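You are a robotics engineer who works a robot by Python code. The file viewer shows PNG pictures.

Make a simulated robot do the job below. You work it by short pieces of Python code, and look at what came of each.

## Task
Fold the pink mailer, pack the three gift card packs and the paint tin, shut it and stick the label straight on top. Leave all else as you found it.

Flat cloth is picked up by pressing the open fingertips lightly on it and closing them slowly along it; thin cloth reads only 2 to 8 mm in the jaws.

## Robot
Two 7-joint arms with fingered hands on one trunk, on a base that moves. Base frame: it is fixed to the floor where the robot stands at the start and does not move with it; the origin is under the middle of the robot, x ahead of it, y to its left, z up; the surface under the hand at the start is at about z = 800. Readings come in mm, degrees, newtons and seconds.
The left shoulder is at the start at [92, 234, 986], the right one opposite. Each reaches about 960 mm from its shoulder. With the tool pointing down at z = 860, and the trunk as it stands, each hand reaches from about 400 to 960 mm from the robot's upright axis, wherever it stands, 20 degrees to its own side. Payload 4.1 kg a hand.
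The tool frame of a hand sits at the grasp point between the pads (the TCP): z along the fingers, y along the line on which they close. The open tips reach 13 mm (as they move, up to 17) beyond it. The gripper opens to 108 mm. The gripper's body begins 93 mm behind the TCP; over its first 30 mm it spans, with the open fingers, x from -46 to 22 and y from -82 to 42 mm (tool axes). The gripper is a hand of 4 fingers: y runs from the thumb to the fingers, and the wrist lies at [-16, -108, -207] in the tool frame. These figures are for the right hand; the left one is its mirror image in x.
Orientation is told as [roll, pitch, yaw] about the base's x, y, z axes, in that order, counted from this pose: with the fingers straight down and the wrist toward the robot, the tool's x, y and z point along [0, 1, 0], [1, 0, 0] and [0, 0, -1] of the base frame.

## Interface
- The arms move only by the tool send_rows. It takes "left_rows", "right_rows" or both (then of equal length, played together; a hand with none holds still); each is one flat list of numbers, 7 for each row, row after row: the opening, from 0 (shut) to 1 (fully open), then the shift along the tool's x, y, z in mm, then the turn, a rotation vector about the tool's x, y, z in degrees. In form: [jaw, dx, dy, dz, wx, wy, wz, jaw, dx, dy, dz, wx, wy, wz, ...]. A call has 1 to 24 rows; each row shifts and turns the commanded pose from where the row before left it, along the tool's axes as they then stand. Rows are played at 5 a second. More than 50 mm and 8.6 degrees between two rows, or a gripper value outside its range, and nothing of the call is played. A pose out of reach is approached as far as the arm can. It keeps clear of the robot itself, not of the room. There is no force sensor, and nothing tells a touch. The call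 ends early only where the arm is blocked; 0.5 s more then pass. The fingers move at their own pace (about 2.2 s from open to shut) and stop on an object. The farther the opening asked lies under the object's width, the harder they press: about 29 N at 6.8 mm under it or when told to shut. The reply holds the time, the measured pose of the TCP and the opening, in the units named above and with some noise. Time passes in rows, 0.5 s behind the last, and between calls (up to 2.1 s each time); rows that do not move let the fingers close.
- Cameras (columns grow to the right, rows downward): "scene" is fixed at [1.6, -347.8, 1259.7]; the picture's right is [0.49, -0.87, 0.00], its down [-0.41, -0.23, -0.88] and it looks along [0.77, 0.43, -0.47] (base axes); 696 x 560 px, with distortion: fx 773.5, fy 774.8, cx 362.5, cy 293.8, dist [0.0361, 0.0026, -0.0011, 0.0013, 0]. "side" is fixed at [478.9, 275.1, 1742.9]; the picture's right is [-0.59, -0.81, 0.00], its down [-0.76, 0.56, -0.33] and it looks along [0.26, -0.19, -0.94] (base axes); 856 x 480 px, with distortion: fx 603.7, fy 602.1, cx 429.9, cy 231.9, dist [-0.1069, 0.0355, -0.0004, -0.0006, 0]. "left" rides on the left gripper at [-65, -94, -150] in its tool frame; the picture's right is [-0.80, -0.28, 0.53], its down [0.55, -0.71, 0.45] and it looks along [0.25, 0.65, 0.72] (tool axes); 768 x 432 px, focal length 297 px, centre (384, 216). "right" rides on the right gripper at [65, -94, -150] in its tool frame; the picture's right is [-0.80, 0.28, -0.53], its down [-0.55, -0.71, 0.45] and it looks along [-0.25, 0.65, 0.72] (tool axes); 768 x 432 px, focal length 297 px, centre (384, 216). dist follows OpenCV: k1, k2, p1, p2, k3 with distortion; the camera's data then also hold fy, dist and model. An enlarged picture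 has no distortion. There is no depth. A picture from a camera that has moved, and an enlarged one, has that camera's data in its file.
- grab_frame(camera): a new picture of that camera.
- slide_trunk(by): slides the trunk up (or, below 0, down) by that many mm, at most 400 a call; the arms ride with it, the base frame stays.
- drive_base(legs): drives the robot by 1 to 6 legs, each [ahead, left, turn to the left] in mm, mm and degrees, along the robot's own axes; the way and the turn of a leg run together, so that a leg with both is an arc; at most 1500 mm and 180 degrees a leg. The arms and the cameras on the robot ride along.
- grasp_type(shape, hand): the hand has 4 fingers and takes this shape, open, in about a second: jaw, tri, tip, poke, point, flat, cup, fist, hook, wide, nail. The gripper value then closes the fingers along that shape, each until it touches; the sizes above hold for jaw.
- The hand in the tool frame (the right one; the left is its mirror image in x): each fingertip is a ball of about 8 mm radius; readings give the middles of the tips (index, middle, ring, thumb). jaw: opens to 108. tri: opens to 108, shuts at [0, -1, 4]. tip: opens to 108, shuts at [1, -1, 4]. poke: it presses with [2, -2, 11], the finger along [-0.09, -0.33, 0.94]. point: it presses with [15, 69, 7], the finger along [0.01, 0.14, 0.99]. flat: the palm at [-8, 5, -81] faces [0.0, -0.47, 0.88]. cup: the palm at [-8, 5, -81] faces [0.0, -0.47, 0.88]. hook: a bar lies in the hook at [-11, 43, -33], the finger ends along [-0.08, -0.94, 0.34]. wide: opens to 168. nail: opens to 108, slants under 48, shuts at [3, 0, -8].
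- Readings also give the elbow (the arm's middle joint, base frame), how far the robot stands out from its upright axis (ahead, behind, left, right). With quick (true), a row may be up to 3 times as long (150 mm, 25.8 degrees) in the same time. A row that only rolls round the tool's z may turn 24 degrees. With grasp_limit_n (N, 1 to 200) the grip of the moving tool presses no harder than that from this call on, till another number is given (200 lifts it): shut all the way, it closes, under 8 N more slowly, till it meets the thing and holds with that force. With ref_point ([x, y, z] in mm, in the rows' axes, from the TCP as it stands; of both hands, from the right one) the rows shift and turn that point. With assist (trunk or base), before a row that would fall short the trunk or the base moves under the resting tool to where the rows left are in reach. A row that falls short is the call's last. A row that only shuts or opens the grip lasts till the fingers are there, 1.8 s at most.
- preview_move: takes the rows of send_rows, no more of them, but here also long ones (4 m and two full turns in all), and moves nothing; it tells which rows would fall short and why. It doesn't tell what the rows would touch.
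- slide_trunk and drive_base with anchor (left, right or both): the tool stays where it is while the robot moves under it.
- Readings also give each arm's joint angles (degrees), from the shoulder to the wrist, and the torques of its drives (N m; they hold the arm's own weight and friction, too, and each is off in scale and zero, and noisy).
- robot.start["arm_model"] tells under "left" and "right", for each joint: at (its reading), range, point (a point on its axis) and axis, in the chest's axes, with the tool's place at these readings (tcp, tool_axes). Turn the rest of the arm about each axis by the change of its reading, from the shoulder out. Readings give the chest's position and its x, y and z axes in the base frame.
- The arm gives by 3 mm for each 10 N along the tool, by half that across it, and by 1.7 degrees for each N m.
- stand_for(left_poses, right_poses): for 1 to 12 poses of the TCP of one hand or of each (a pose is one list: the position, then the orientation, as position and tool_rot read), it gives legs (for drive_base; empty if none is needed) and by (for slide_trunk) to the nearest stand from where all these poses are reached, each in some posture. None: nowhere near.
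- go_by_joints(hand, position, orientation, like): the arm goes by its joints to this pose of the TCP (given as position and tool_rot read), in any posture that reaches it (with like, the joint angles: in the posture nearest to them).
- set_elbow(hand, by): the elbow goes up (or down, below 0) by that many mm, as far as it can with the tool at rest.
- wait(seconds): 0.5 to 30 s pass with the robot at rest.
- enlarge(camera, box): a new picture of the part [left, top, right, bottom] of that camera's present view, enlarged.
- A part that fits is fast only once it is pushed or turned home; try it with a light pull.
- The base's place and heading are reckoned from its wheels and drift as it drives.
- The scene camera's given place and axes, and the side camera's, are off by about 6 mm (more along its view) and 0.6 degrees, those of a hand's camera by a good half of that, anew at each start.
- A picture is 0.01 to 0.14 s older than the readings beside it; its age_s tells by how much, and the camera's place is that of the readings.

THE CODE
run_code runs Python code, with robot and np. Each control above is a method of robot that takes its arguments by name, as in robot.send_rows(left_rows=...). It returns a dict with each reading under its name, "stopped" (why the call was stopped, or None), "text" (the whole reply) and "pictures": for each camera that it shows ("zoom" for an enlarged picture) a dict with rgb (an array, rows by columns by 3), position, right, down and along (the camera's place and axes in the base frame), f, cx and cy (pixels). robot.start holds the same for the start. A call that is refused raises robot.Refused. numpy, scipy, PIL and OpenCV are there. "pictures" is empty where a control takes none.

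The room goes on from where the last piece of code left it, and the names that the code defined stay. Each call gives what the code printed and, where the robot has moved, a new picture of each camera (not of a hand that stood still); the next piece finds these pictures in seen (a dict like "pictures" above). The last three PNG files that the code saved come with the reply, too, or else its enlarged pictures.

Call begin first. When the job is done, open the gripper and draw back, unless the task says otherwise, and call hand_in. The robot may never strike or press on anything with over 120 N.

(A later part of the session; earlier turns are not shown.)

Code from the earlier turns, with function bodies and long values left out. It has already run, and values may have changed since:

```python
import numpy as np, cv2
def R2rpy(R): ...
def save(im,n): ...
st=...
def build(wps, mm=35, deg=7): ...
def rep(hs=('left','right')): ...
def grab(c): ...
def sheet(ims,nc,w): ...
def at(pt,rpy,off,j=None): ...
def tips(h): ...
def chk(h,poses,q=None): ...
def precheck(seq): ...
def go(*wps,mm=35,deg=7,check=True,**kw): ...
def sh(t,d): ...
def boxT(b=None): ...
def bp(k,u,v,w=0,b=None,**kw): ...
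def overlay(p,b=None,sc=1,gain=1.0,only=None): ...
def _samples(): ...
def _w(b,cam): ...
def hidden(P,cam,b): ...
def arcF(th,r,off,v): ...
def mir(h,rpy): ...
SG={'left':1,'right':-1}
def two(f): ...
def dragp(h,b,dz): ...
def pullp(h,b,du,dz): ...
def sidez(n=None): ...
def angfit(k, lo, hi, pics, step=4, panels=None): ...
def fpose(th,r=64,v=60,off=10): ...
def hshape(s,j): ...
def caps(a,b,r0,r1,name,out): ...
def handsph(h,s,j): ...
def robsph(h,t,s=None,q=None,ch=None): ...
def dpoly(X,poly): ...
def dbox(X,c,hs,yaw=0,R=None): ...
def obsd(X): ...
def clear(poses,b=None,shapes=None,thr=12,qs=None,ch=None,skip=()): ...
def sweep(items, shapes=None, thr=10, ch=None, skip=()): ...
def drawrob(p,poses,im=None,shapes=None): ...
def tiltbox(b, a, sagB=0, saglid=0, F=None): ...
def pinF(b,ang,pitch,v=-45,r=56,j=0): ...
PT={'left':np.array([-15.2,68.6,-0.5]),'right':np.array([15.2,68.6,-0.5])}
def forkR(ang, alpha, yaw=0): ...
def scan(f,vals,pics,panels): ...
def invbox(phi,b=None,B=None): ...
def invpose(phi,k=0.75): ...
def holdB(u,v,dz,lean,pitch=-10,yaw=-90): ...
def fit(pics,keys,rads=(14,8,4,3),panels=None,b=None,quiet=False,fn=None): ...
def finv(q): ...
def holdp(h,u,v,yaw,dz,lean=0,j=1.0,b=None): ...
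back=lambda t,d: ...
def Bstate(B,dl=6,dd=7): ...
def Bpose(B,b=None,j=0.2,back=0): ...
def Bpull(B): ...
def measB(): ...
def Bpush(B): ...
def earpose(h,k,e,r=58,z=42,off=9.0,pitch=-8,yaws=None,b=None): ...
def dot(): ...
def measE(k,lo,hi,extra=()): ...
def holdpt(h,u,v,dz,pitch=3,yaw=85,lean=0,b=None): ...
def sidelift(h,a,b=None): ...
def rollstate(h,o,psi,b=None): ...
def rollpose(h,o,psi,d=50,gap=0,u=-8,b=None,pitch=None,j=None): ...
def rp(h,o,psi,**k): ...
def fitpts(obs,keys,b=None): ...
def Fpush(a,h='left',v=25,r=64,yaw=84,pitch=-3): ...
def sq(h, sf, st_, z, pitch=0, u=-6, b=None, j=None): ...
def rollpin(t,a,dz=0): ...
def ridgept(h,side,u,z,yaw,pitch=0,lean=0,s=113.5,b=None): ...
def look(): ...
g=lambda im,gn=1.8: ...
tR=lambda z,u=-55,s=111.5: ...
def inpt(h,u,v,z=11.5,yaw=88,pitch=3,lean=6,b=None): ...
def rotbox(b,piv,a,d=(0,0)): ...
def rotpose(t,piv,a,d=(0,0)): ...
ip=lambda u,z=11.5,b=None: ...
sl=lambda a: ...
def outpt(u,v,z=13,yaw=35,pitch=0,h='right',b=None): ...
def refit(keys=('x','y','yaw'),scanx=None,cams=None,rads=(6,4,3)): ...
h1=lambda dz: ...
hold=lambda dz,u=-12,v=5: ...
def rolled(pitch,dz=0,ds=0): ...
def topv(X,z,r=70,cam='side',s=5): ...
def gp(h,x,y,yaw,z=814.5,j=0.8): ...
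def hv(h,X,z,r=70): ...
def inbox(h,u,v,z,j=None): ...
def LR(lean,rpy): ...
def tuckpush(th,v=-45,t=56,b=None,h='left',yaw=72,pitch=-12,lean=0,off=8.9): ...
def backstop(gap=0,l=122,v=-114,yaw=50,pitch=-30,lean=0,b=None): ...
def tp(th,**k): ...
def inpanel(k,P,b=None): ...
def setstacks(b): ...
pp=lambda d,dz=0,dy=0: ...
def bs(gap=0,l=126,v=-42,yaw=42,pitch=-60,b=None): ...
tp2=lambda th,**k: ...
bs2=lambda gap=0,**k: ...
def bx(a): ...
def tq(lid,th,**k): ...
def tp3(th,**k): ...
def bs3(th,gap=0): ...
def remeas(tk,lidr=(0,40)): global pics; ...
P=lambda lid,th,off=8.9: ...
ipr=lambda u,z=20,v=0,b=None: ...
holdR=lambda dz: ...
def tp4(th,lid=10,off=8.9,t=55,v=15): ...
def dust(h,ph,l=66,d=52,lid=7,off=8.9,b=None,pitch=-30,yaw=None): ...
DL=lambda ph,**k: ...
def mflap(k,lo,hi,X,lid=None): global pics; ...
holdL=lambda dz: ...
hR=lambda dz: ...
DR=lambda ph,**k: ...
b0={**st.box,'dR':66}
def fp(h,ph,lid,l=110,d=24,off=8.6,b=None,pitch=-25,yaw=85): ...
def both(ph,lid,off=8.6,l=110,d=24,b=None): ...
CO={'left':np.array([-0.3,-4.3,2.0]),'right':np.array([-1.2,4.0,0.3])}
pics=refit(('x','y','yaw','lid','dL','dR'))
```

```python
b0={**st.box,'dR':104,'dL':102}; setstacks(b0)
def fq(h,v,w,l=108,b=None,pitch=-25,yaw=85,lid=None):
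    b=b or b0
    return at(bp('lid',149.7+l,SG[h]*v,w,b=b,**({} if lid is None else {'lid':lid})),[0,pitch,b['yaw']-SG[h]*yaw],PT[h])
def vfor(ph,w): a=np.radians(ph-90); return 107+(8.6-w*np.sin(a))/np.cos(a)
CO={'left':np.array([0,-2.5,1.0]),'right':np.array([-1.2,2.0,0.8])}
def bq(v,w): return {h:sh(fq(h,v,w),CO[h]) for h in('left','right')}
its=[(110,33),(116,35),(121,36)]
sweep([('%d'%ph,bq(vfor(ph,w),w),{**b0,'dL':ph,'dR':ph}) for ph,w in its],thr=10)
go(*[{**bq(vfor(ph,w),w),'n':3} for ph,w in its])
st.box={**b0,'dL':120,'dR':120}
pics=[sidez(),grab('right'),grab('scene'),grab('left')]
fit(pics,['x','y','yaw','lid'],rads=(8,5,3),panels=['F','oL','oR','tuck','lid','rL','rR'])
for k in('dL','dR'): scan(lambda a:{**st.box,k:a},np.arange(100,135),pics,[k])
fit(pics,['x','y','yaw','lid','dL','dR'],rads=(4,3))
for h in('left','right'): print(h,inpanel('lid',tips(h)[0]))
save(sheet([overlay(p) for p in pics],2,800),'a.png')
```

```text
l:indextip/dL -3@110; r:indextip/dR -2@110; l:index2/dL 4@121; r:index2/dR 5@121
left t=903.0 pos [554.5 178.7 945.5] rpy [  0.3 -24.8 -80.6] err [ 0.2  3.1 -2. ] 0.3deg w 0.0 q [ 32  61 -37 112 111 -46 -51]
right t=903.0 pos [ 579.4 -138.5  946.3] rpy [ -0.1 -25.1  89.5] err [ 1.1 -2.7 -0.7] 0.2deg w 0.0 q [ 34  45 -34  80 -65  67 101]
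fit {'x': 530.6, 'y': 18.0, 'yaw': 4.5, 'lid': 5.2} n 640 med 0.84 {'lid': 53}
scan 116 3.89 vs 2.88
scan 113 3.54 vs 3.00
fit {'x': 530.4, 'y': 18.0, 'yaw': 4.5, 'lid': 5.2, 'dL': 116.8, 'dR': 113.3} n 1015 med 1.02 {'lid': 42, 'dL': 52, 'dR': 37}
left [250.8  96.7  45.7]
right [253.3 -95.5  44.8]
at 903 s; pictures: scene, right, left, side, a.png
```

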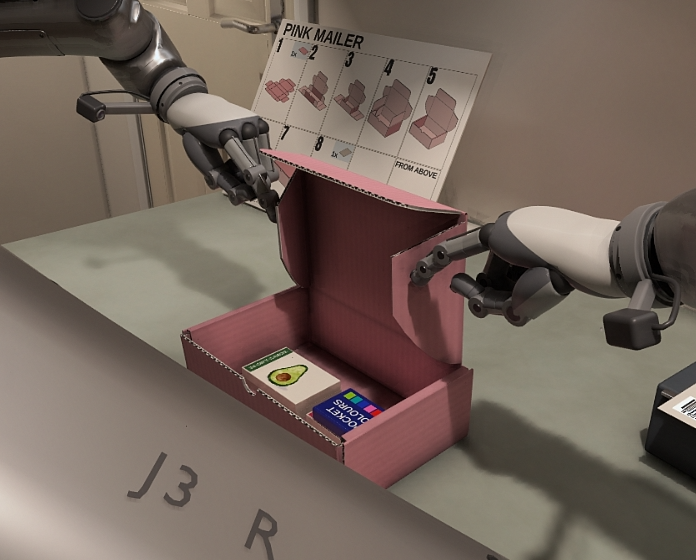

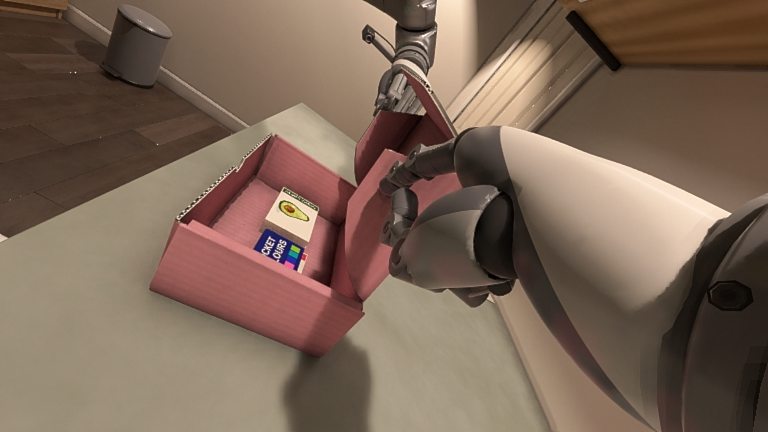

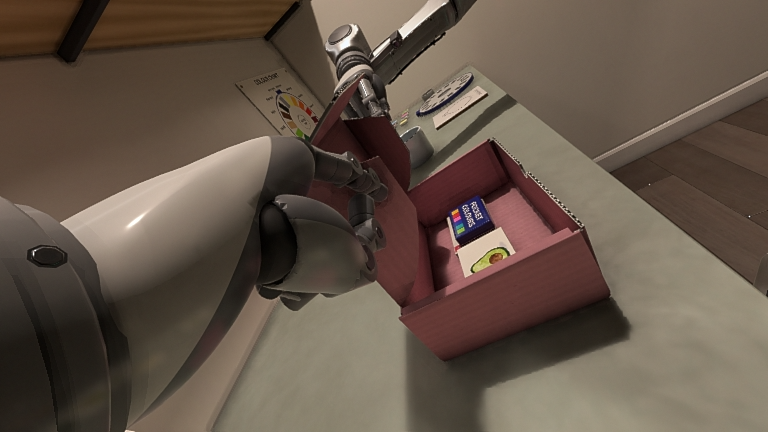

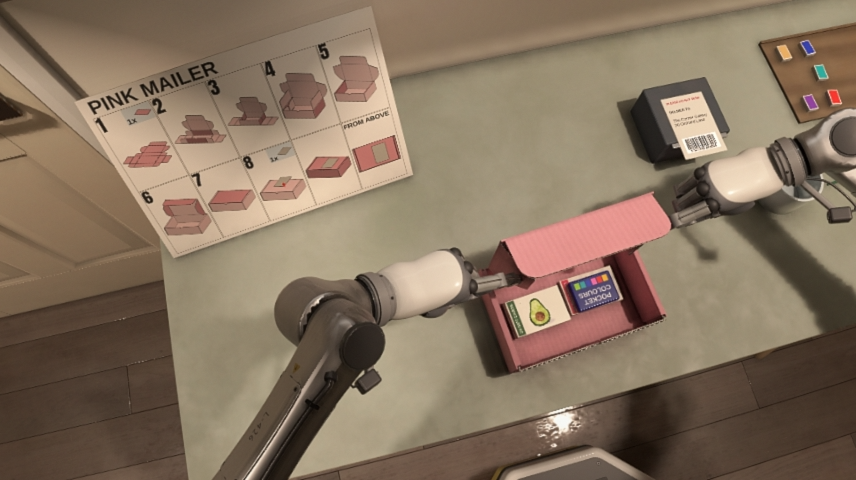

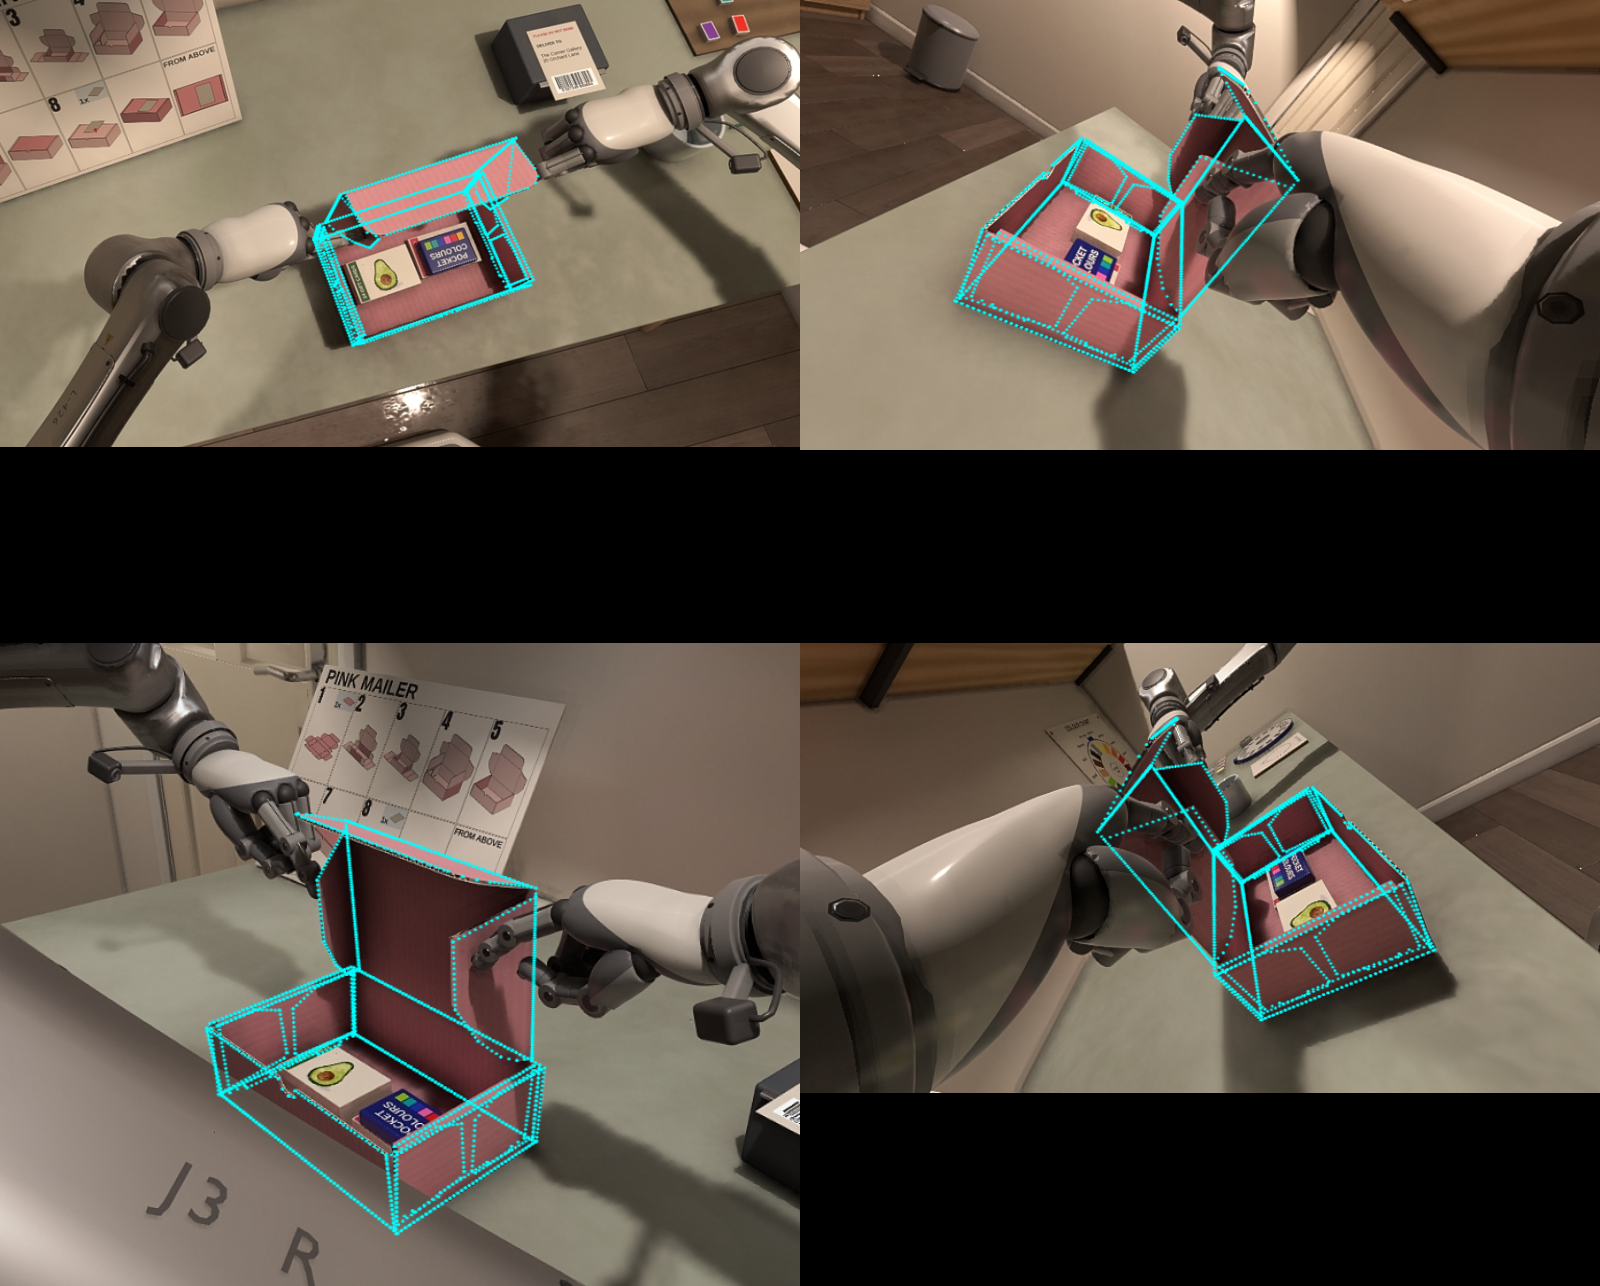

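```python
b0=dict(st.box)
print([inpanel('lid',st.cmd[h][0]+st.cmd[h][1]@PT[h]) for h in('left','right')],vfor(124,44))
def bq(v,w,l=102): return {h:sh(fq(h,v,w,l=l),CO[h]) for h in('left','right')}
sweep([('124',bq(vfor(124,44),44),{**b0,'dL':124,'dR':124})],thr=10)
go({**bq(vfor(124,44),44),'n':4})
st.box={**b0,'dL':123,'dR':123}
pics=[sidez(),grab('right'),grab('scene'),grab('left')]
fit(pics,['x','y','yaw','lid'],rads=(8,5,3),panels=['F','oL','oR','tuck','lid','rL','rR'])
for k in('dL','dR'): scan(lambda a:{**st.box,k:a},np.arange(105,140),pics,[k])
fit(pics,['x','y','yaw','lid','dL','dR'],rads=(4,3))
for h in('left','right'): print(h,inpanel('lid',tips(h)[0]))
go({**bq(110,42),'mm':6},{**bq(135,40),'mm':10})
st.box={**st.box,'dL':88,'dR':88,'lid':7}
pics=[sidez(),grab('right'),grab('scene'),grab('left')]
fit(pics,['x','y','yaw','lid'],rads=(8,5,3),panels=['F','oL','oR','tuck','lid','rL','rR'])
for k in('dL','dR'): scan(lambda a:{**st.box,k:a},np.arange(70,105),pics,[k])
fit(pics,['x','y','yaw','lid','dL','dR'],rads=(4,3))
save(sheet([overlay(p) for p in pics],2,800),'a.png')
```

```text
[array([255.1,  92.5,  45.5]), array([254.9, -93.7,  46.1])] 87.69509961606681
l:indextip/dL -2@124; r:indextip/dR -2@124; l:index2/dL 5@124; r:index2/dR 6@124
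left t=904.3 pos [556.9 171.2 944.2] rpy [  0.3 -24.8 -80.7] err [ 0.5  2.7 -1.1] 0.3deg w 103.7 q [ 32  60 -38 112 110 -46 -51]
right t=904.3 pos [ 579.5 -131.5  944.6] rpy [  0.  -25.2  89.5] err [ 0.8 -3.9 -0.2] 0.2deg w 0.0 q [ 34  44 -35  80 -65  66 102]
fit {'x': 531.4, 'y': 18.1, 'yaw': 4.3, 'lid': 3.5} n 645 med 0.73 {'lid': 50}
scan 123 3.95 vs 2.90
scan 119 3.43 vs 2.92
fit {'x': 531.0, 'y': 18.1, 'yaw': 4.5, 'lid': 3.4, 'dL': 123.9, 'dR': 118.0} n 995 med 1.09 {'lid': 41, 'dL': 46, 'dR': 33}
left [250.1  88.8  47.5]
right [249.9 -91.6  48.7]
left t=906.2 pos [557.3 218.5 944.1] rpy [  0.3 -24.6 -80.5] err [ 0.5  2.5 -1.5] 0.5deg w 103.7 q [ 30  63 -34 108 117 -50 -58]
right t=906.2 pos [ 588.7 -176.4  944. ] rpy [  0.  -25.1  89.5] err [ 2.3 -2.  -1. ] 0.1deg w 0.0 q [ 33  46 -32  76 -63  71  98]
fit {'x': 531.6, 'y': 18.1, 'yaw': 4.4, 'lid': 3.3} n 692 med 0.76 {'lid': 69}
scan 88 3.84 vs 3.39
scan 90 4.11 vs 3.46
fit {'x': 531.3, 'y': 18.2, 'yaw': 4.5, 'lid': 3.3, 'dL': 85.5, 'dR': 87.3} n 1126 med 1.07 {'lid': 50, 'dL': 48, 'dR': 44}
at 906 s; pictures: scene, right, left, side, a.png
```

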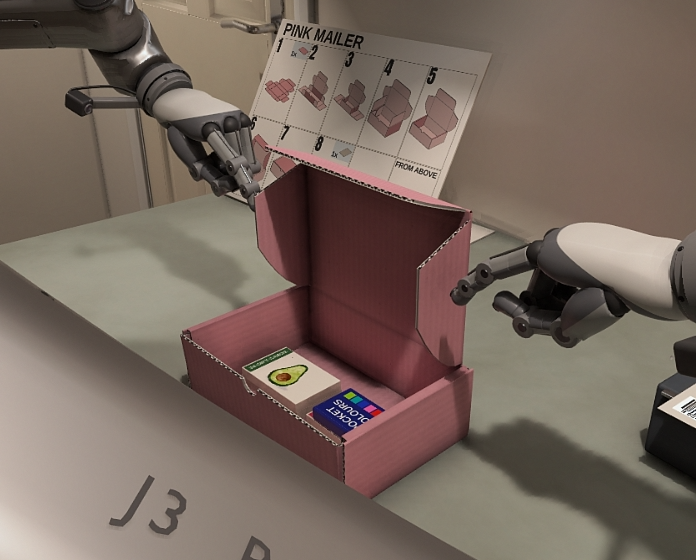

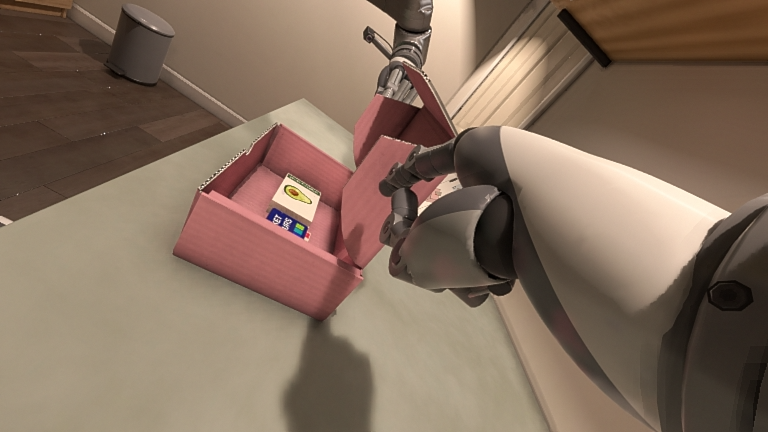

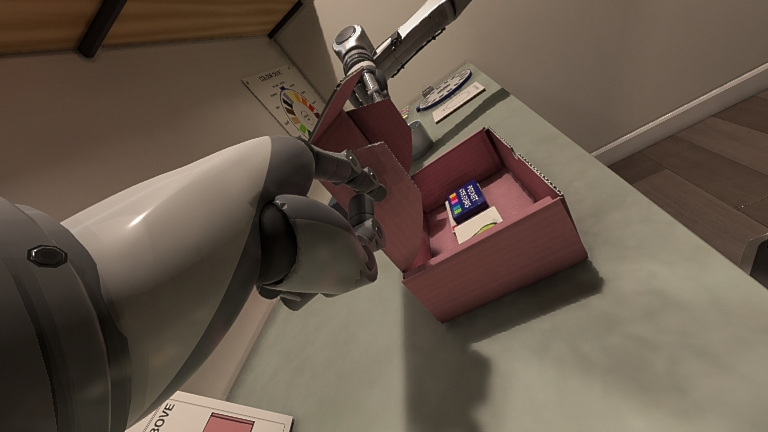

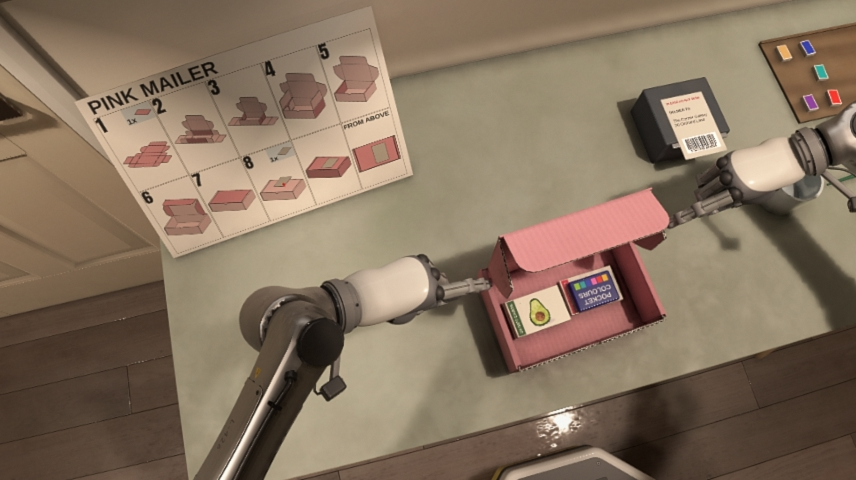

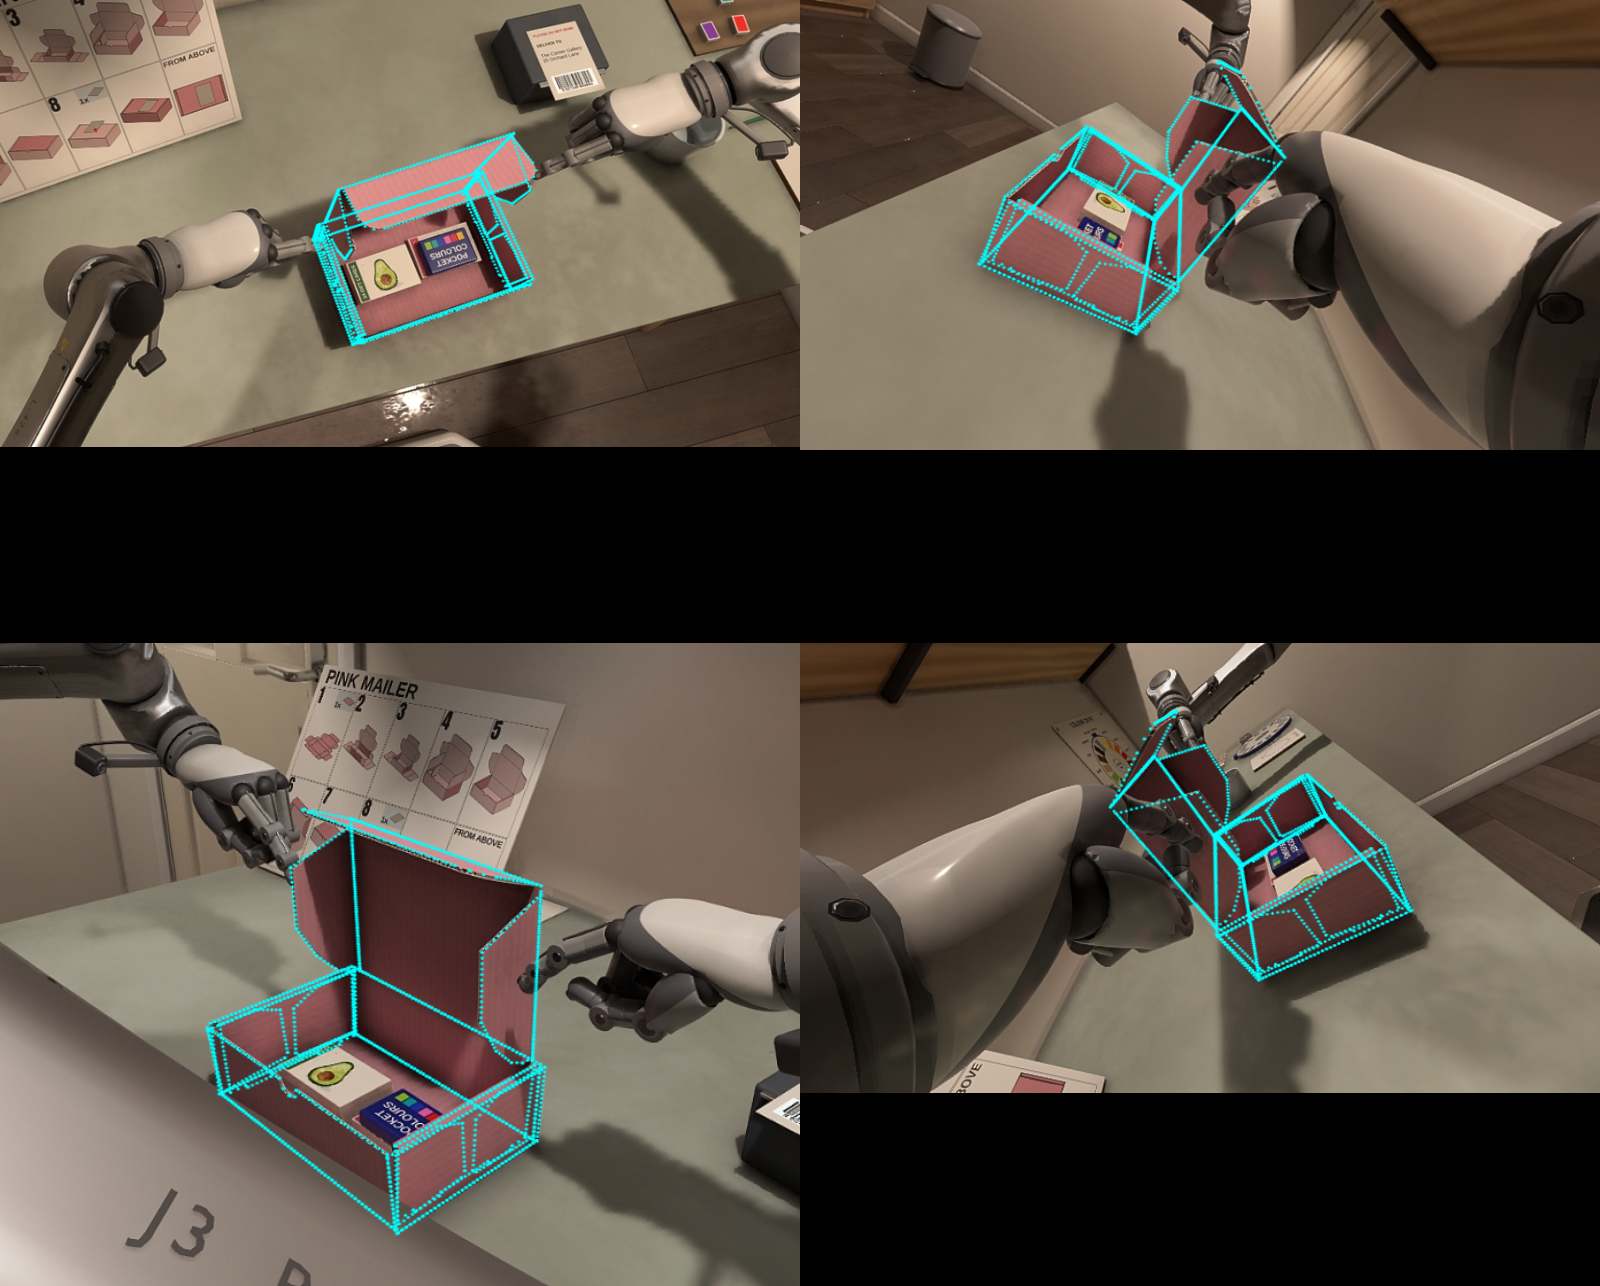

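```python
b0=dict(st.box)
def bq2(vl,vr,w,l=101): return {'left':sh(fq('left',vl,w,l=l),CO['left']),'right':sh(fq('right',vr,w,l=l),CO['right'])}
print([vfor(ph,46) for ph in (122,125,128)])
sweep([('128',bq2(83.5,82.5,45),{**b0,'dL':128,'dR':128})],thr=10)
go({**bq2(118,118,42),'mm':10},{**bq2(100,100,45),'mm':6},{**bq2(83.5,82.5,45),'mm':4},{'left':(None,None),'n':2})
st.box={**b0,'dL':127,'dR':127}
pics=[sidez(),grab('right'),grab('scene'),grab('left')]
fit(pics,['x','y','yaw','lid'],rads=(8,5,3),panels=['F','oL','oR','tuck','lid','rL','rR'])
for k in('dL','dR'): scan(lambda a:{**st.box,k:a},np.arange(105,140),pics,[k])
for h in('left','right'): print(h,inpanel('lid',tips(h)[0]))
go({**bq2(110,110,44),'mm':6},{**bq2(160,160,42),'mm':14})
st.box={**st.box,'dL':90,'dR':90}
pics=[sidez(),grab('right'),grab('scene'),grab('left')]
fit(pics,['x','y','yaw','lid'],rads=(8,5,3),panels=['F','oL','oR','tuck','lid','rL','rR'])
for k in('dL','dR'): scan(lambda a:{**st.box,k:a},np.arange(70,105),pics,[k])
fit(pics,['x','y','yaw','lid','dL','dR'],rads=(4,3))
save(sheet([overlay(p) for p in pics],2,800),'a.png')
for h in ('left','right'): print([j['range'] for j in robot.start['arm_model'][h]['joints']] if 'joints' in robot.start['arm_model'][h] else robot.start['arm_model'][h])
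```

```text
[np.float64(88.39694408108497), np.float64(85.28911470570188), np.float64(81.97441783031518)]
l:indextip/dL -2@128; r:indextip/dR -2@128; l:index2/dL 5@128; r:index2/dR 5@128
left t=909.1 pos [560.7 166.1 944.1] rpy [  0.3 -24.8 -80.6] err [ 0.8  1.4 -1.8] 0.3deg w 103.7 q [ 33  60 -39 112 109 -46 -50]
right t=909.1 pos [ 583.5 -124.5  943.6] rpy [ -0.1 -25.2  89.5] err [ 1.8 -2.5 -1.8] 0.2deg w 0.0 q [ 35  44 -35  80 -66  66 102]
fit {'x': 531.9, 'y': 17.0, 'yaw': 4.4, 'lid': -1.3} n 567 med 0.80 {'lid': 43}
scan 125 4.24 vs 3.11
scan 125 3.55 vs 3.01
left [245.6  83.9  53.1]
right [246.  -79.6  53.2]
left t=911.4 pos [555.7 242.9 945.1] rpy [  0.4 -24.8 -80.5] err [-1.1  1.7 -1. ] 0.4deg w 103.7 q [ 28  64 -31 106 120 -53 -61]
right t=911.4 pos [ 591.7 -201.6  943.6] rpy [ -0.1 -25.2  89.5] err [ 1.  -2.5 -1.8] 0.2deg w 103.7 q [ 33  48 -32  74 -61  73  95]
fit {'x': 532.2, 'y': 17.6, 'yaw': 4.4, 'lid': -0.8} n 671 med 0.69 {'lid': 107}
scan 92 4.06 vs 3.44
scan 93 4.32 vs 3.66
fit {'x': 531.8, 'y': 17.8, 'yaw': 4.4, 'lid': -0.3, 'dL': 91.2, 'dR': 91.1} n 1102 med 0.94 {'lid': 54, 'dL': 60, 'dR': 58}
{'at': [82.64, 51.01, -42.16, 118.24, 68.9, -108.03, 74.13], 'range': [[-66.0, 170.0], [-23.0, 147.0], [-147.0, 147.0], [2.0, 144.0], [-164.0, 164.0], [-115.0, 115.0], [-172.0, 172.0]], 'point': [[66.0, 166.5, 0.4], [87.5, 234.5, 18.6], [182.1, 299.2, 26.1], [417.5, 426.9, 59.4], [449.2, 335.0, 111.3], [503.2, 147.6, 240.2], [536.6, 147.6, 196.5]], 'axis': [[0.0012, -0.9556, -0.2947], [0.1242, -0.2923, 0.9482], [-0.8237, -0.5632, -0.0658], [0.3268, -0.3767, -0.8668], [-0.0186, 0.9144, -0.4044], [-0.7639, -0.2739, -0.5843], [-0.6076, 0.0005, 0.7942]], 'slides': [False, False, False, False, False, False, False], 'tcp': [612.9, 131.3, 34.0], 'tool_axes': [[-0.0001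, 1.0, -0.0007], [1.0, 0.0001, 0.0073], [0.0073, -0.0007, -1.0]]}
{'at': [63.48, 77.35, -27.31, 106.49, -103.58, 91.66, -140.36], 'range': [[-66.0, 170.0], [-23.0, 147.0], [-147.0, 147.0], [2.0, 144.0], [-164.0, 164.0], [-115.0, 115.0], [-172.0, 172.0]], 'point': [[66.0, -164.8, 0.7], [85.4, -234.9, 12.4], [136.5, -337.6, 17.7], [279.5, -564.6, 46.8], [362.3, -520.6, 104.7], [462.5, -327.2, 189.5], [495.9, -327.2, 145.8]], 'axis': [[-0.0012, -0.9551, 0.2963], [-0.4429, -0.2652, -0.8565], [0.445, -0.8943, 0.0467], [-0.4884, -0.1986, 0.8497], [0.5934, 0.6384, 0.4902], [-0.5073, 0.7695, -0.388], [0.6075, -0.0001, -0.7943]], 'slides': [False, False, False, False, False, False, False], 'tcp': [572.2, -311.0, -16.7], 'tool_axes': [[-0.0006, 1.0, -0.0006], [1.0, 0.0006, 0.0071], [0.0071, -0.0006, -1.0]]}
at 911 s; pictures: scene, right, left, side, a.png
```

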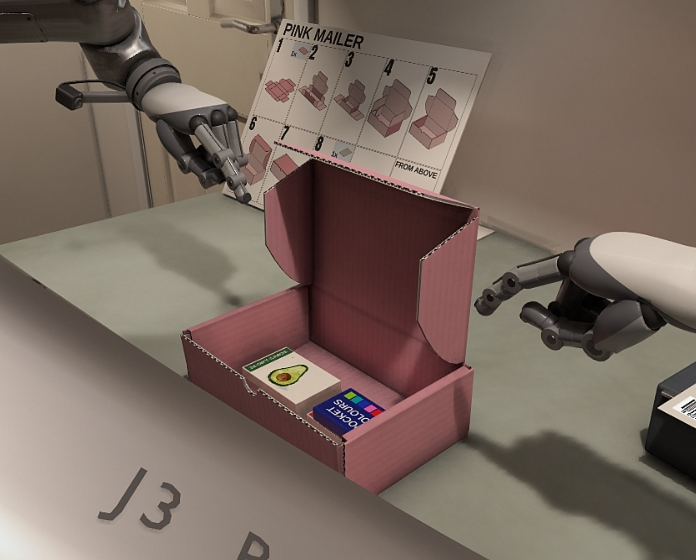

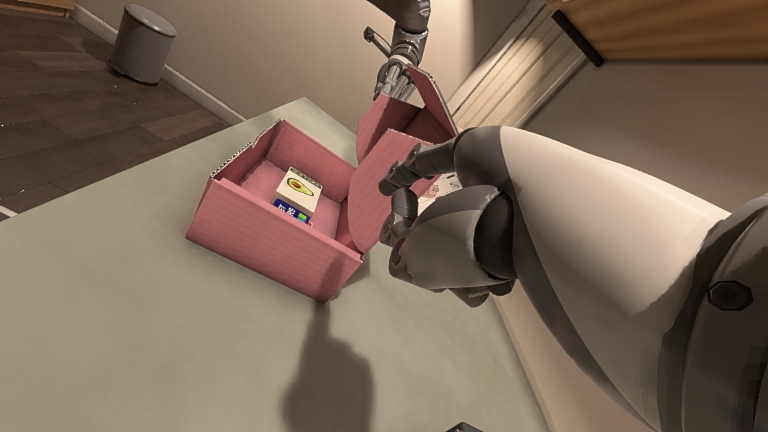

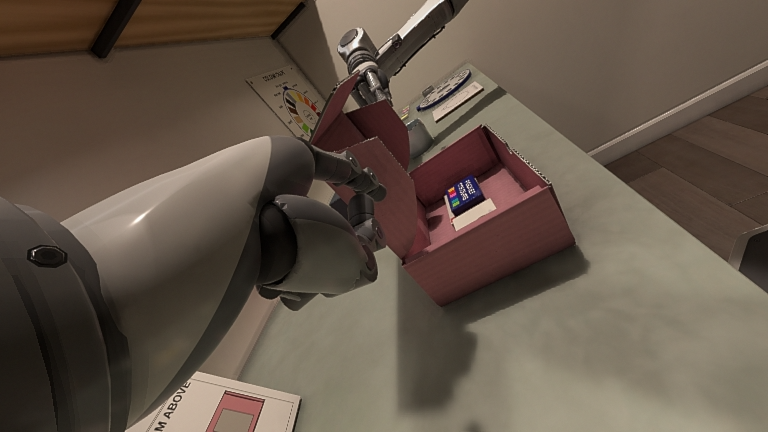

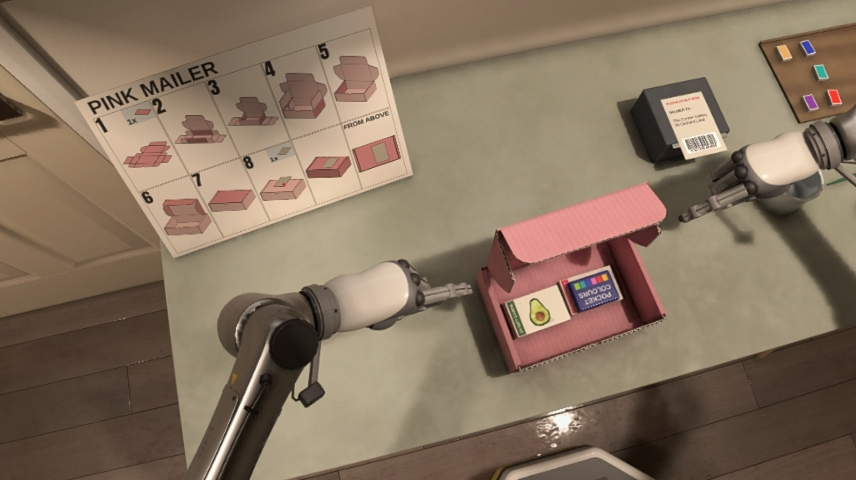

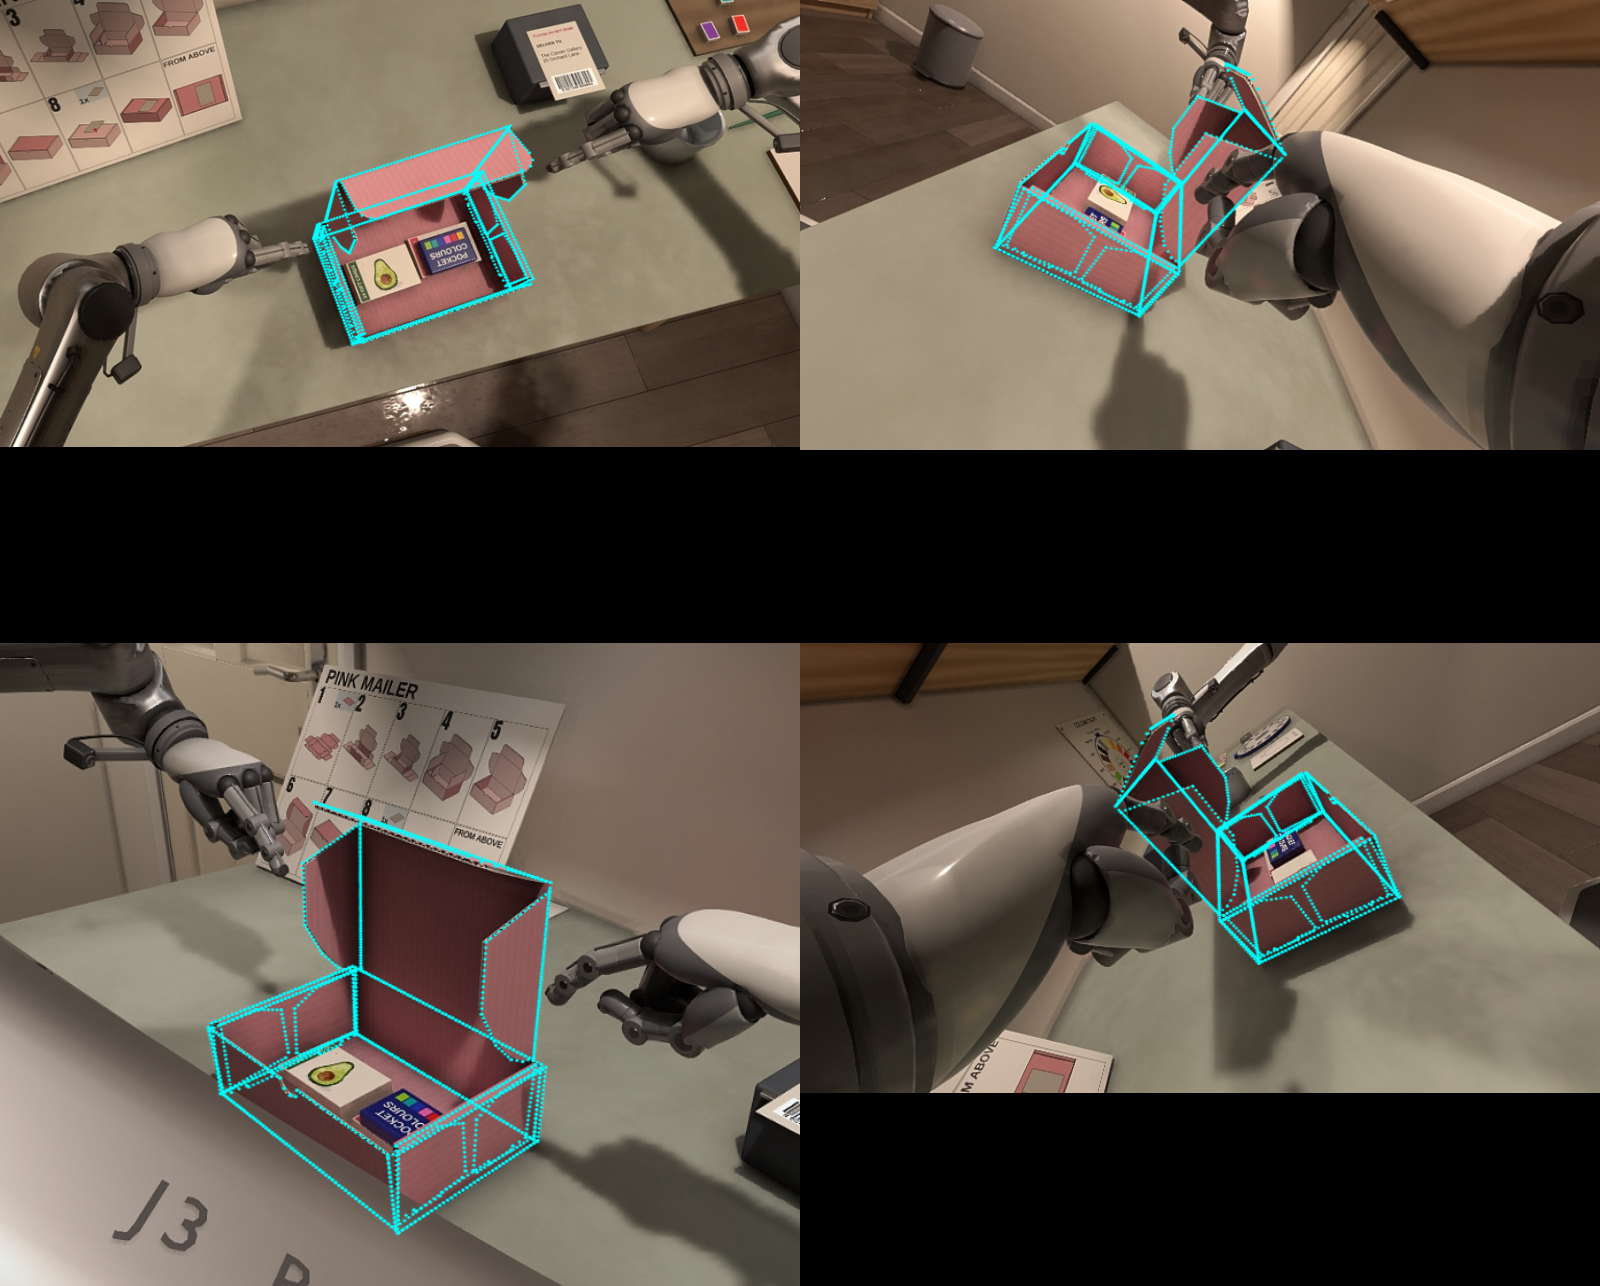

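```python
b0=dict(st.box); setstacks(b0)
JV=0.52
TH=np.array([3,-(9+52*JV),2.5]); FI=np.array([0.5,8+53.5*JV,4.0])
def vb(lid,ph,t,b=None,v=0,offt=9.0,offf=9.0,j=JV):
    b={**(b or b0),'lid':lid,'tuck':ph}
    T=bp('tuck',299.5+t,v,-offt,b=b); q=inpanel('lid',T,b)
    L=np.linalg.norm((FI-TH)[1:]); dw=q[2]+offf; dl=np.sqrt(L*L-dw*dw)
    Fp=bp('lid',q[0]-dl,v,-offf,b=b); d=Fp-T
    el=np.degrees(np.arcsin(d[2]/np.linalg.norm(d)))          # chord elevation
    pitch=-el-np.degrees(np.arctan2(FI[2]-TH[2],FI[1]-TH[1]))
    return at(T,[0,pitch,b['yaw']],TH,j)
def stop(gap,z=52,v=0,b=None,yaw=88,pitch=-25,lean=12):
    b=b or b0
    return at(bp('B',76.5+z,v,-(8.85+gap),b=b),LR(lean,[0,pitch,b['yaw']+yaw]),PT['right'])
path=[(0,67,56),(0,80,56),(3,88,56),(15,90,55),(30,92,52),(45,97,48),(58,104,45),(66,105,44),(72,102,42)]
for a in path:
    P=vb(*a); print(a,P[0],R2rpy(P[1]),'finger l',inpanel('lid',P[0]+P[1]@FI,{**b0,'lid':a[0]})-[149.7,0,0],'tip',inpanel('floor',bp('tuck',367,0,0,b=b0,lid=a[0],tuck=a[1]),b0))
print('F top',inpanel('floor',bp('F',-149.1,50,1.35,b=b0),b0))
q=chk('left',[vb(*a) for a in path]); chk('right',[stop(40),stop(0)])
sweep([(str(a),{'left':vb(*a),'right':stop(0)},{**b0,'lid':a[0],'tuck':a[1]}) for a in path],shapes={'left':'jaw','right':'point'},thr=10)
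```

```text
(0, 67, 56) [ 597.3   19.5 1035.6] [ 0.  37.9  4.4] finger l [136.2  -2.6  -9. ] tip [ 21.2  -0.  251. ]
(0, 80, 56) [ 593.9   19.2 1028.6] [ 0.  29.8  4.4] finger l [133.   -2.6  -9. ] tip [ 16.4   0.  236.4]
(3, 88, 56) [ 584.9   18.5 1021.9] [ 0.  23.3  4.4] finger l [129.3  -2.5  -9. ] tip [  7.2  -0.  223.6]
(15, 90, 55) [ 555.9   16.3 1010.9] [ 0.  12.4  4.4] finger l [126.1  -2.5  -9. ] tip [-22.   -0.  203.2]
(30, 92, 52) [526.   14.1 989. ] [0.  1.9 4.4] finger l [119.4  -2.5  -9. ] tip [-51.   -0.  170.7]
(45, 97, 48) [505.5  12.6 959.6] [-0.  -8.1  4.4] finger l [110.1  -2.5  -9. ] tip [-67.5  -0.  129.9]
(58, 104, 45) [496.   11.9 931.1] [  0.  -17.4   4.4] finger l [101.2  -2.5  -9. ] tip [-68.9  -0.   92.4]
(66, 105, 44) [490.5  11.5 914.6] [  0.  -24.1   4.4] finger l [99.5 -2.5 -9. ] tip [-69.   -0.   71.5]
(72, 102, 42) [485.8  11.2 903.4] [  0.  -27.9   4.4] finger l [100.2  -2.4  -9. ] tip [-71.5  -0.   56.4]
F top [-81.6  50.   72.4]
left [ 597.3   19.5 1035.6] [ 0.  37.9  4.4] q [ 75  31 -61  94  81 -99  79] e 0.0 0.0 elbow [ 455.7  327.4 1221.9] wrist [ 637.5   38.8 1265.5]
left [ 593.9   19.2 1028.6] [ 0.  29.8  4.4] q [ 74  33 -63 102  74 -96  84] e 0.0 0.0 elbow [ 451.2  341.9 1217.9] wrist [ 601.7   36.  1262. ]
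left [ 584.9   18.5 1021.9] [ 0.  23.3  4.4] q [ 72  35 -66 109  67 -95  89] e 0.0 0.0 elbow [ 446.9  352.6 1212.4] wrist [ 566.1   33.3 1254.9]
left [ 555.9   16.3 1010.9] [ 0.  12.4  4.4] q [ 70  36 -71 121  53 -97  99] e 0.0 0.0 elbow [ 440.4  364.5 1200.7] wrist [ 493.7   27.8 1236.4]
left [526.   14.1 989. ] [0.  1.9 4.4] q [  68   35  -79  129   37 -101  108] e 0.0 0.0 elbow [ 435.   363.2 1178.4] wrist [ 423.6   22.4 1199.4]
left [505.5  12.6 959.6] [-0.  -8.1  4.4] q [  65   32  -90  131   20 -106  114] e 0.0 0.0 elbow [ 428.8  352.9 1149.6] wrist [ 368.4   18.2 1149.3]
left [496.   11.9 931.1] [  0.  -17.4   4.4] q [  63   29  -99  129    5 -109  118] e 0.0 0.0 elbow [ 422.1  340.  1124. ] wrist [ 330.2   15.3 1096.4]
left [490.5  11.5 914.6] [  0.  -24.1   4.4] q [  52   27  -97  124  -11 -111  109] e 0.0 0.0 elbow [ 383.2  341.4 1058.4] wrist [ 306.5   13.5 1059.3]
left [485.8  11.2 903.4] [  0.  -27.9   4.4] q [  49   25  -98  121  -19 -111  108] e 0.0 0.0 elbow [ 367.4  340.  1037.4] wrist [ 292.6   12.5 1035.6]
right [669.5 -33.8 819.6] [ 13.2 -24.9  86.8] q [ 57  12 -45   7 -58  82  74] e 0.0 0.0 elbow [ 415.4 -232.6 1080.8] wrist [ 722.5 -218.5  953.3]
right [629.6 -36.9 820.6] [ 13.2 -24.9  86.8] q [ 46  21 -44  37 -62  74  87] e 0.0 0.0 elbow [ 373.9 -313.6 1036.9] wrist [ 682.6 -221.6  954.3]
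r:wrist/label -16@(0, 67, 56); r:forearm/label -13@(0, 67, 56); l:thumbtip/tuck -0@(66, 105, 44); r:thumb1/B -0@(0, 67, 56); l:middletip/lid -0@(15, 90, 55); l:indextip/lid -0@(3, 88, 56); r:indextip/B 0@(0, 67, 56); r:index2/B 1@(0, 67, 56); r:thumb1/lid 2@(72, 102, 42); r:thumb2/B 2@(0, 67, 56); r:thumbtip/B 2@(0, 67, 56); l:ringtip/lid 2@(3, 88, 56); r:thumb1/dR 2@(0, 67, 56); r:index2/lid 2@(72, 102, 42); r:thumb1/eBR 2@(0, 67, 56); r:index1/lid 3@(0, 67, 56); r:index1/B 5@(0, 67, 56); r:thumb1/oR 5@(0, 67, 56); l:index2/lid 5@(3, 88, 56); r:palm/lid 5@(0, 67, 56); r:indextip/lid 6@(30, 92, 52); l:indextip/tuck 6@(0, 67, 56); r:thumb2/lid 6@(72, 102, 42); l:index2/tuck 6@(0, 80, 56); r:palm/dR 7@(0, 67, 56); r:thumb1/rR 7@(0, 67, 56); r:thumb1/iR 7@(0, 67, 56); l:ringtip/tuck 7@(0, 67, 56); l:thumbtip/F 7@(72, 102, 42); l:middletip/tuck 7@(0, 67, 56); r:thumbtip/lid 8@(30, 92, 52); r:thumb2/eBR 8@(0, 67, 56); r:wrist/printer 9@(0, 67, 56); r:thumb2/dR 9@(72, 102, 42)
at 911 s; pictures: none, as the robot has not moved
```

```python
from scipy.optimize import brentq
def ftips(j): return np.array([[-9,8+53*j,4],[10,8+54*j,4],[28,8+54*j,0]]),np.array([-1+8*j,-(9+52*j),3-j])
def vb(lid,ph,t,b=None,v=4,offt=9.0,offf=9.0,j=None,psi=-10):
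    j=JV if j is None else j
    b={**(b or b0),'lid':lid,'tuck':ph}; Fs,Th=ftips(j)
    T=bp('tuck',299.5+t,v,-offt,b=b); R,t0=boxT(b)['lid']
    def f(p):
        P=at(T,[0,p,b['yaw']+psi],Th); return ((Fs@P[1].T+P[0]-t0)@R)[:,2].max()+offf
    p0=(90-b['B']-lid)
    return at(T,[0,brentq(f,p0-5,p0+75),b['yaw']+psi],Th,j)
def stop(gap,z=50,v=-5,b=None,yaw=93,pitch=0,lean=12):
    b=b or b0
    return at(bp('B',76.5+z,v,-(8.85+gap),b=b),LR(lean,[0,pitch,b['yaw']+yaw]),PT['right'])
for a in path:
    P=vb(*a); print(a,P[0],R2rpy(P[1]),'fingers',[ (inpanel('lid',P[0]+P[1]@f,{**b0,'lid':a[0]})-[149.7,0,0]).round(0).tolist() for f in ftips(JV)[0]])
q=chk('left',[vb(*a) for a in path]); chk('right',[stop(30),stop(0)])
sweep([(str(a),{'left':vb(*a),'right':stop(0)},{**b0,'lid':a[0],'tuck':a[1]}) for a in path],shapes={'left':'jaw','right':'point'},thr=12)
# right hand way to the stop
c=st.cmd['right']
w1=(c[0]+[20,-10,30],stop(0)[1]); w2=stop(28,z=130,v=-135); w3=stop(22,z=62,v=-20)
seq=build([{'right':w1},{'right':w2},{'right':w3},{'right':stop(6)}],mm=20)
sweep([(i,{'right':p},b0) for i,p in enumerate(seq['right'])],thr=20); print(precheck(seq))
```

```text
(0, 67, 56) [ 597.8   17.9 1038. ] [ 0.  33.4 -5.6] fingers [[141.0, -18.0, -9.0], [141.0, 0.0, -13.0], [144.0, 18.0, -18.0]]
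(0, 80, 56) [ 594.5   17.2 1032.1] [ 0.  23.8 -5.6] fingers [[140.0, -19.0, -9.0], [140.0, -1.0, -13.0], [143.0, 17.0, -17.0]]
(3, 88, 56) [ 585.2   16.3 1026.2] [-0.  16.1 -5.6] fingers [[138.0, -20.0, -9.0], [138.0, -1.0, -13.0], [141.0, 16.0, -17.0]]
(15, 90, 55) [ 555.3   13.9 1015.1] [-0.   5.8 -5.6] fingers [[135.0, -20.0, -9.0], [134.0, -2.0, -13.0], [137.0, 16.0, -17.0]]
(30, 92, 52) [524.8  11.6 992.2] [ 0.  -3.1 -5.6] fingers [[127.0, -20.0, -9.0], [125.0, -2.0, -12.0], [127.0, 16.0, -17.0]]
(45, 97, 48) [504.1  10.3 961.8] [  0.  -11.6  -5.6] fingers [[116.0, -20.0, -9.0], [113.0, -2.0, -12.0], [115.0, 16.0, -16.0]]
(58, 104, 45) [494.5   9.9 932.5] [  0.  -19.8  -5.6] fingers [[106.0, -20.0, -9.0], [103.0, -1.0, -11.0], [104.0, 17.0, -15.0]]
(66, 105, 44) [489.1   9.8 915.6] [  0.  -26.   -5.6] fingers [[104.0, -19.0, -9.0], [101.0, -1.0, -11.0], [101.0, 17.0, -15.0]]
(72, 102, 42) [484.4   9.7 904.1] [ -0.  -29.3  -5.6] fingers [[105.0, -19.0, -9.0], [101.0, -0.0, -10.0], [101.0, 18.0, -14.0]]
left [ 597.8   17.9 1038. ] [ 0.  33.4 -5.6] q [ 75  31 -62  97  78 -97  71] e 0.0 0.0 elbow [ 455.6  328.4 1223. ] wrist [ 622.9   31.7 1270.4]
left [ 594.5   17.2 1032.1] [ 0.  23.8 -5.6] q [ 73  34 -64 106  68 -94  77] e 0.0 0.0 elbow [ 448.9  348.2 1216.1] wrist [ 580.8   34.8 1265.1]
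left [ 585.2   16.3 1026.2] [-0.  16.1 -5.6] q [ 71  36 -67 113  59 -93  82] e 0.0 0.0 elbow [ 442.6  362.3 1207.3] wrist [ 540.6   36.9 1255.2]
left [ 555.3   13.9 1015.1] [-0.   5.8 -5.6] q [ 68  37 -72 124  44 -94  91] e 0.0 0.0 elbow [ 433.3  375.9 1189.4] wrist [ 470.6   38.4 1232. ]
left [524.8  11.6 992.2] [ 0.  -3.1 -5.6] q [ 64  36 -79 131  28 -97  98] e 0.0 0.0 elbow [ 423.5  378.3 1160.7] wrist [ 407.6   39.4 1192.9]
left [504.1  10.3 961.8] [  0.  -11.6  -5.6] q [  60   35  -88  133   10 -100  102] e 0.0 0.0 elbow [ 411.1  375.4 1127.5] wrist [ 358.7   40.8 1142.8]
left [494.5   9.9 932.5] [  0.  -19.8  -5.6] q [  57   33  -97  130   -5 -100  106] e 0.0 0.0 elbow [ 398.   372.  1099.3] wrist [ 324.9   42.8 1090.7]
left [489.1   9.8 915.6] [  0.  -26.   -5.6] q [  55   31 -102  126  -16 -101  108] e 0.0 0.0 elbow [ 389.1  368.3 1082. ] wrist [ 303.5   44.3 1054.3]
left [484.4   9.7 904.1] [ -0.  -29.3  -5.6] q [  53   30 -104  124  -21 -102  110] e 0.0 0.0 elbow [ 383.4  365.2 1071.4] wrist [ 291.2   44.9 1031.6]
right [671.9 -44.3 844.9] [11.9 -1.5 97.2] q [ 63  16 -55  20 -74  81  90] e 0.0 0.0 elbow [ 436.3 -244.8 1120.6] wrist [ 744.3 -149.6 1041. ]
right [642.  -46.6 845.7] [11.9 -1.5 97.2] q [ 58  22 -55  38 -75  78  99] e 0.0 0.0 elbow [ 421.5 -296.  1102.2] wrist [ 714.4 -151.9 1041.8]
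l:thumbtip/tuck -0@(0, 80, 56); l:indextip/lid 0@(72, 102, 42); r:indextip/B 0@(0, 67, 56); l:middletip/lid 1@(72, 102, 42); r:index2/B 2@(0, 67, 56); l:indextip/tuck 3@(3, 88, 56); l:index2/tuck 4@(3, 88, 56); l:index2/lid 4@(3, 88, 56); r:index2/lid 4@(72, 102, 42); l:thumbtip/F 5@(72, 102, 42); l:ringtip/lid 5@(72, 102, 42); r:indextip/lid 6@(30, 92, 52); l:middletip/tuck 6@(0, 67, 56); r:index1/lid 7@(0, 67, 56); l:ringtip/tuck 10@(0, 80, 56); r:thumbtip/lid 10@(0, 67, 56); r:thumbtip/B 11@(0, 67, 56); l:thumb2/tuck 11@(66, 105, 44); r:thumb2/lid 12@(0, 67, 56)
r:indextip/B 6@18; r:index2/B 8@18; r:index2/lid 10@18; r:indextip/lid 11@18; r:index1/lid 13@18; r:thumbtip/lid 16@18; r:thumbtip/B 17@18; r:index1/B 17@18; r:thumb2/lid 18@18; r:thumb2/B 18@18
True
at 911 s; pictures: scene, side
```

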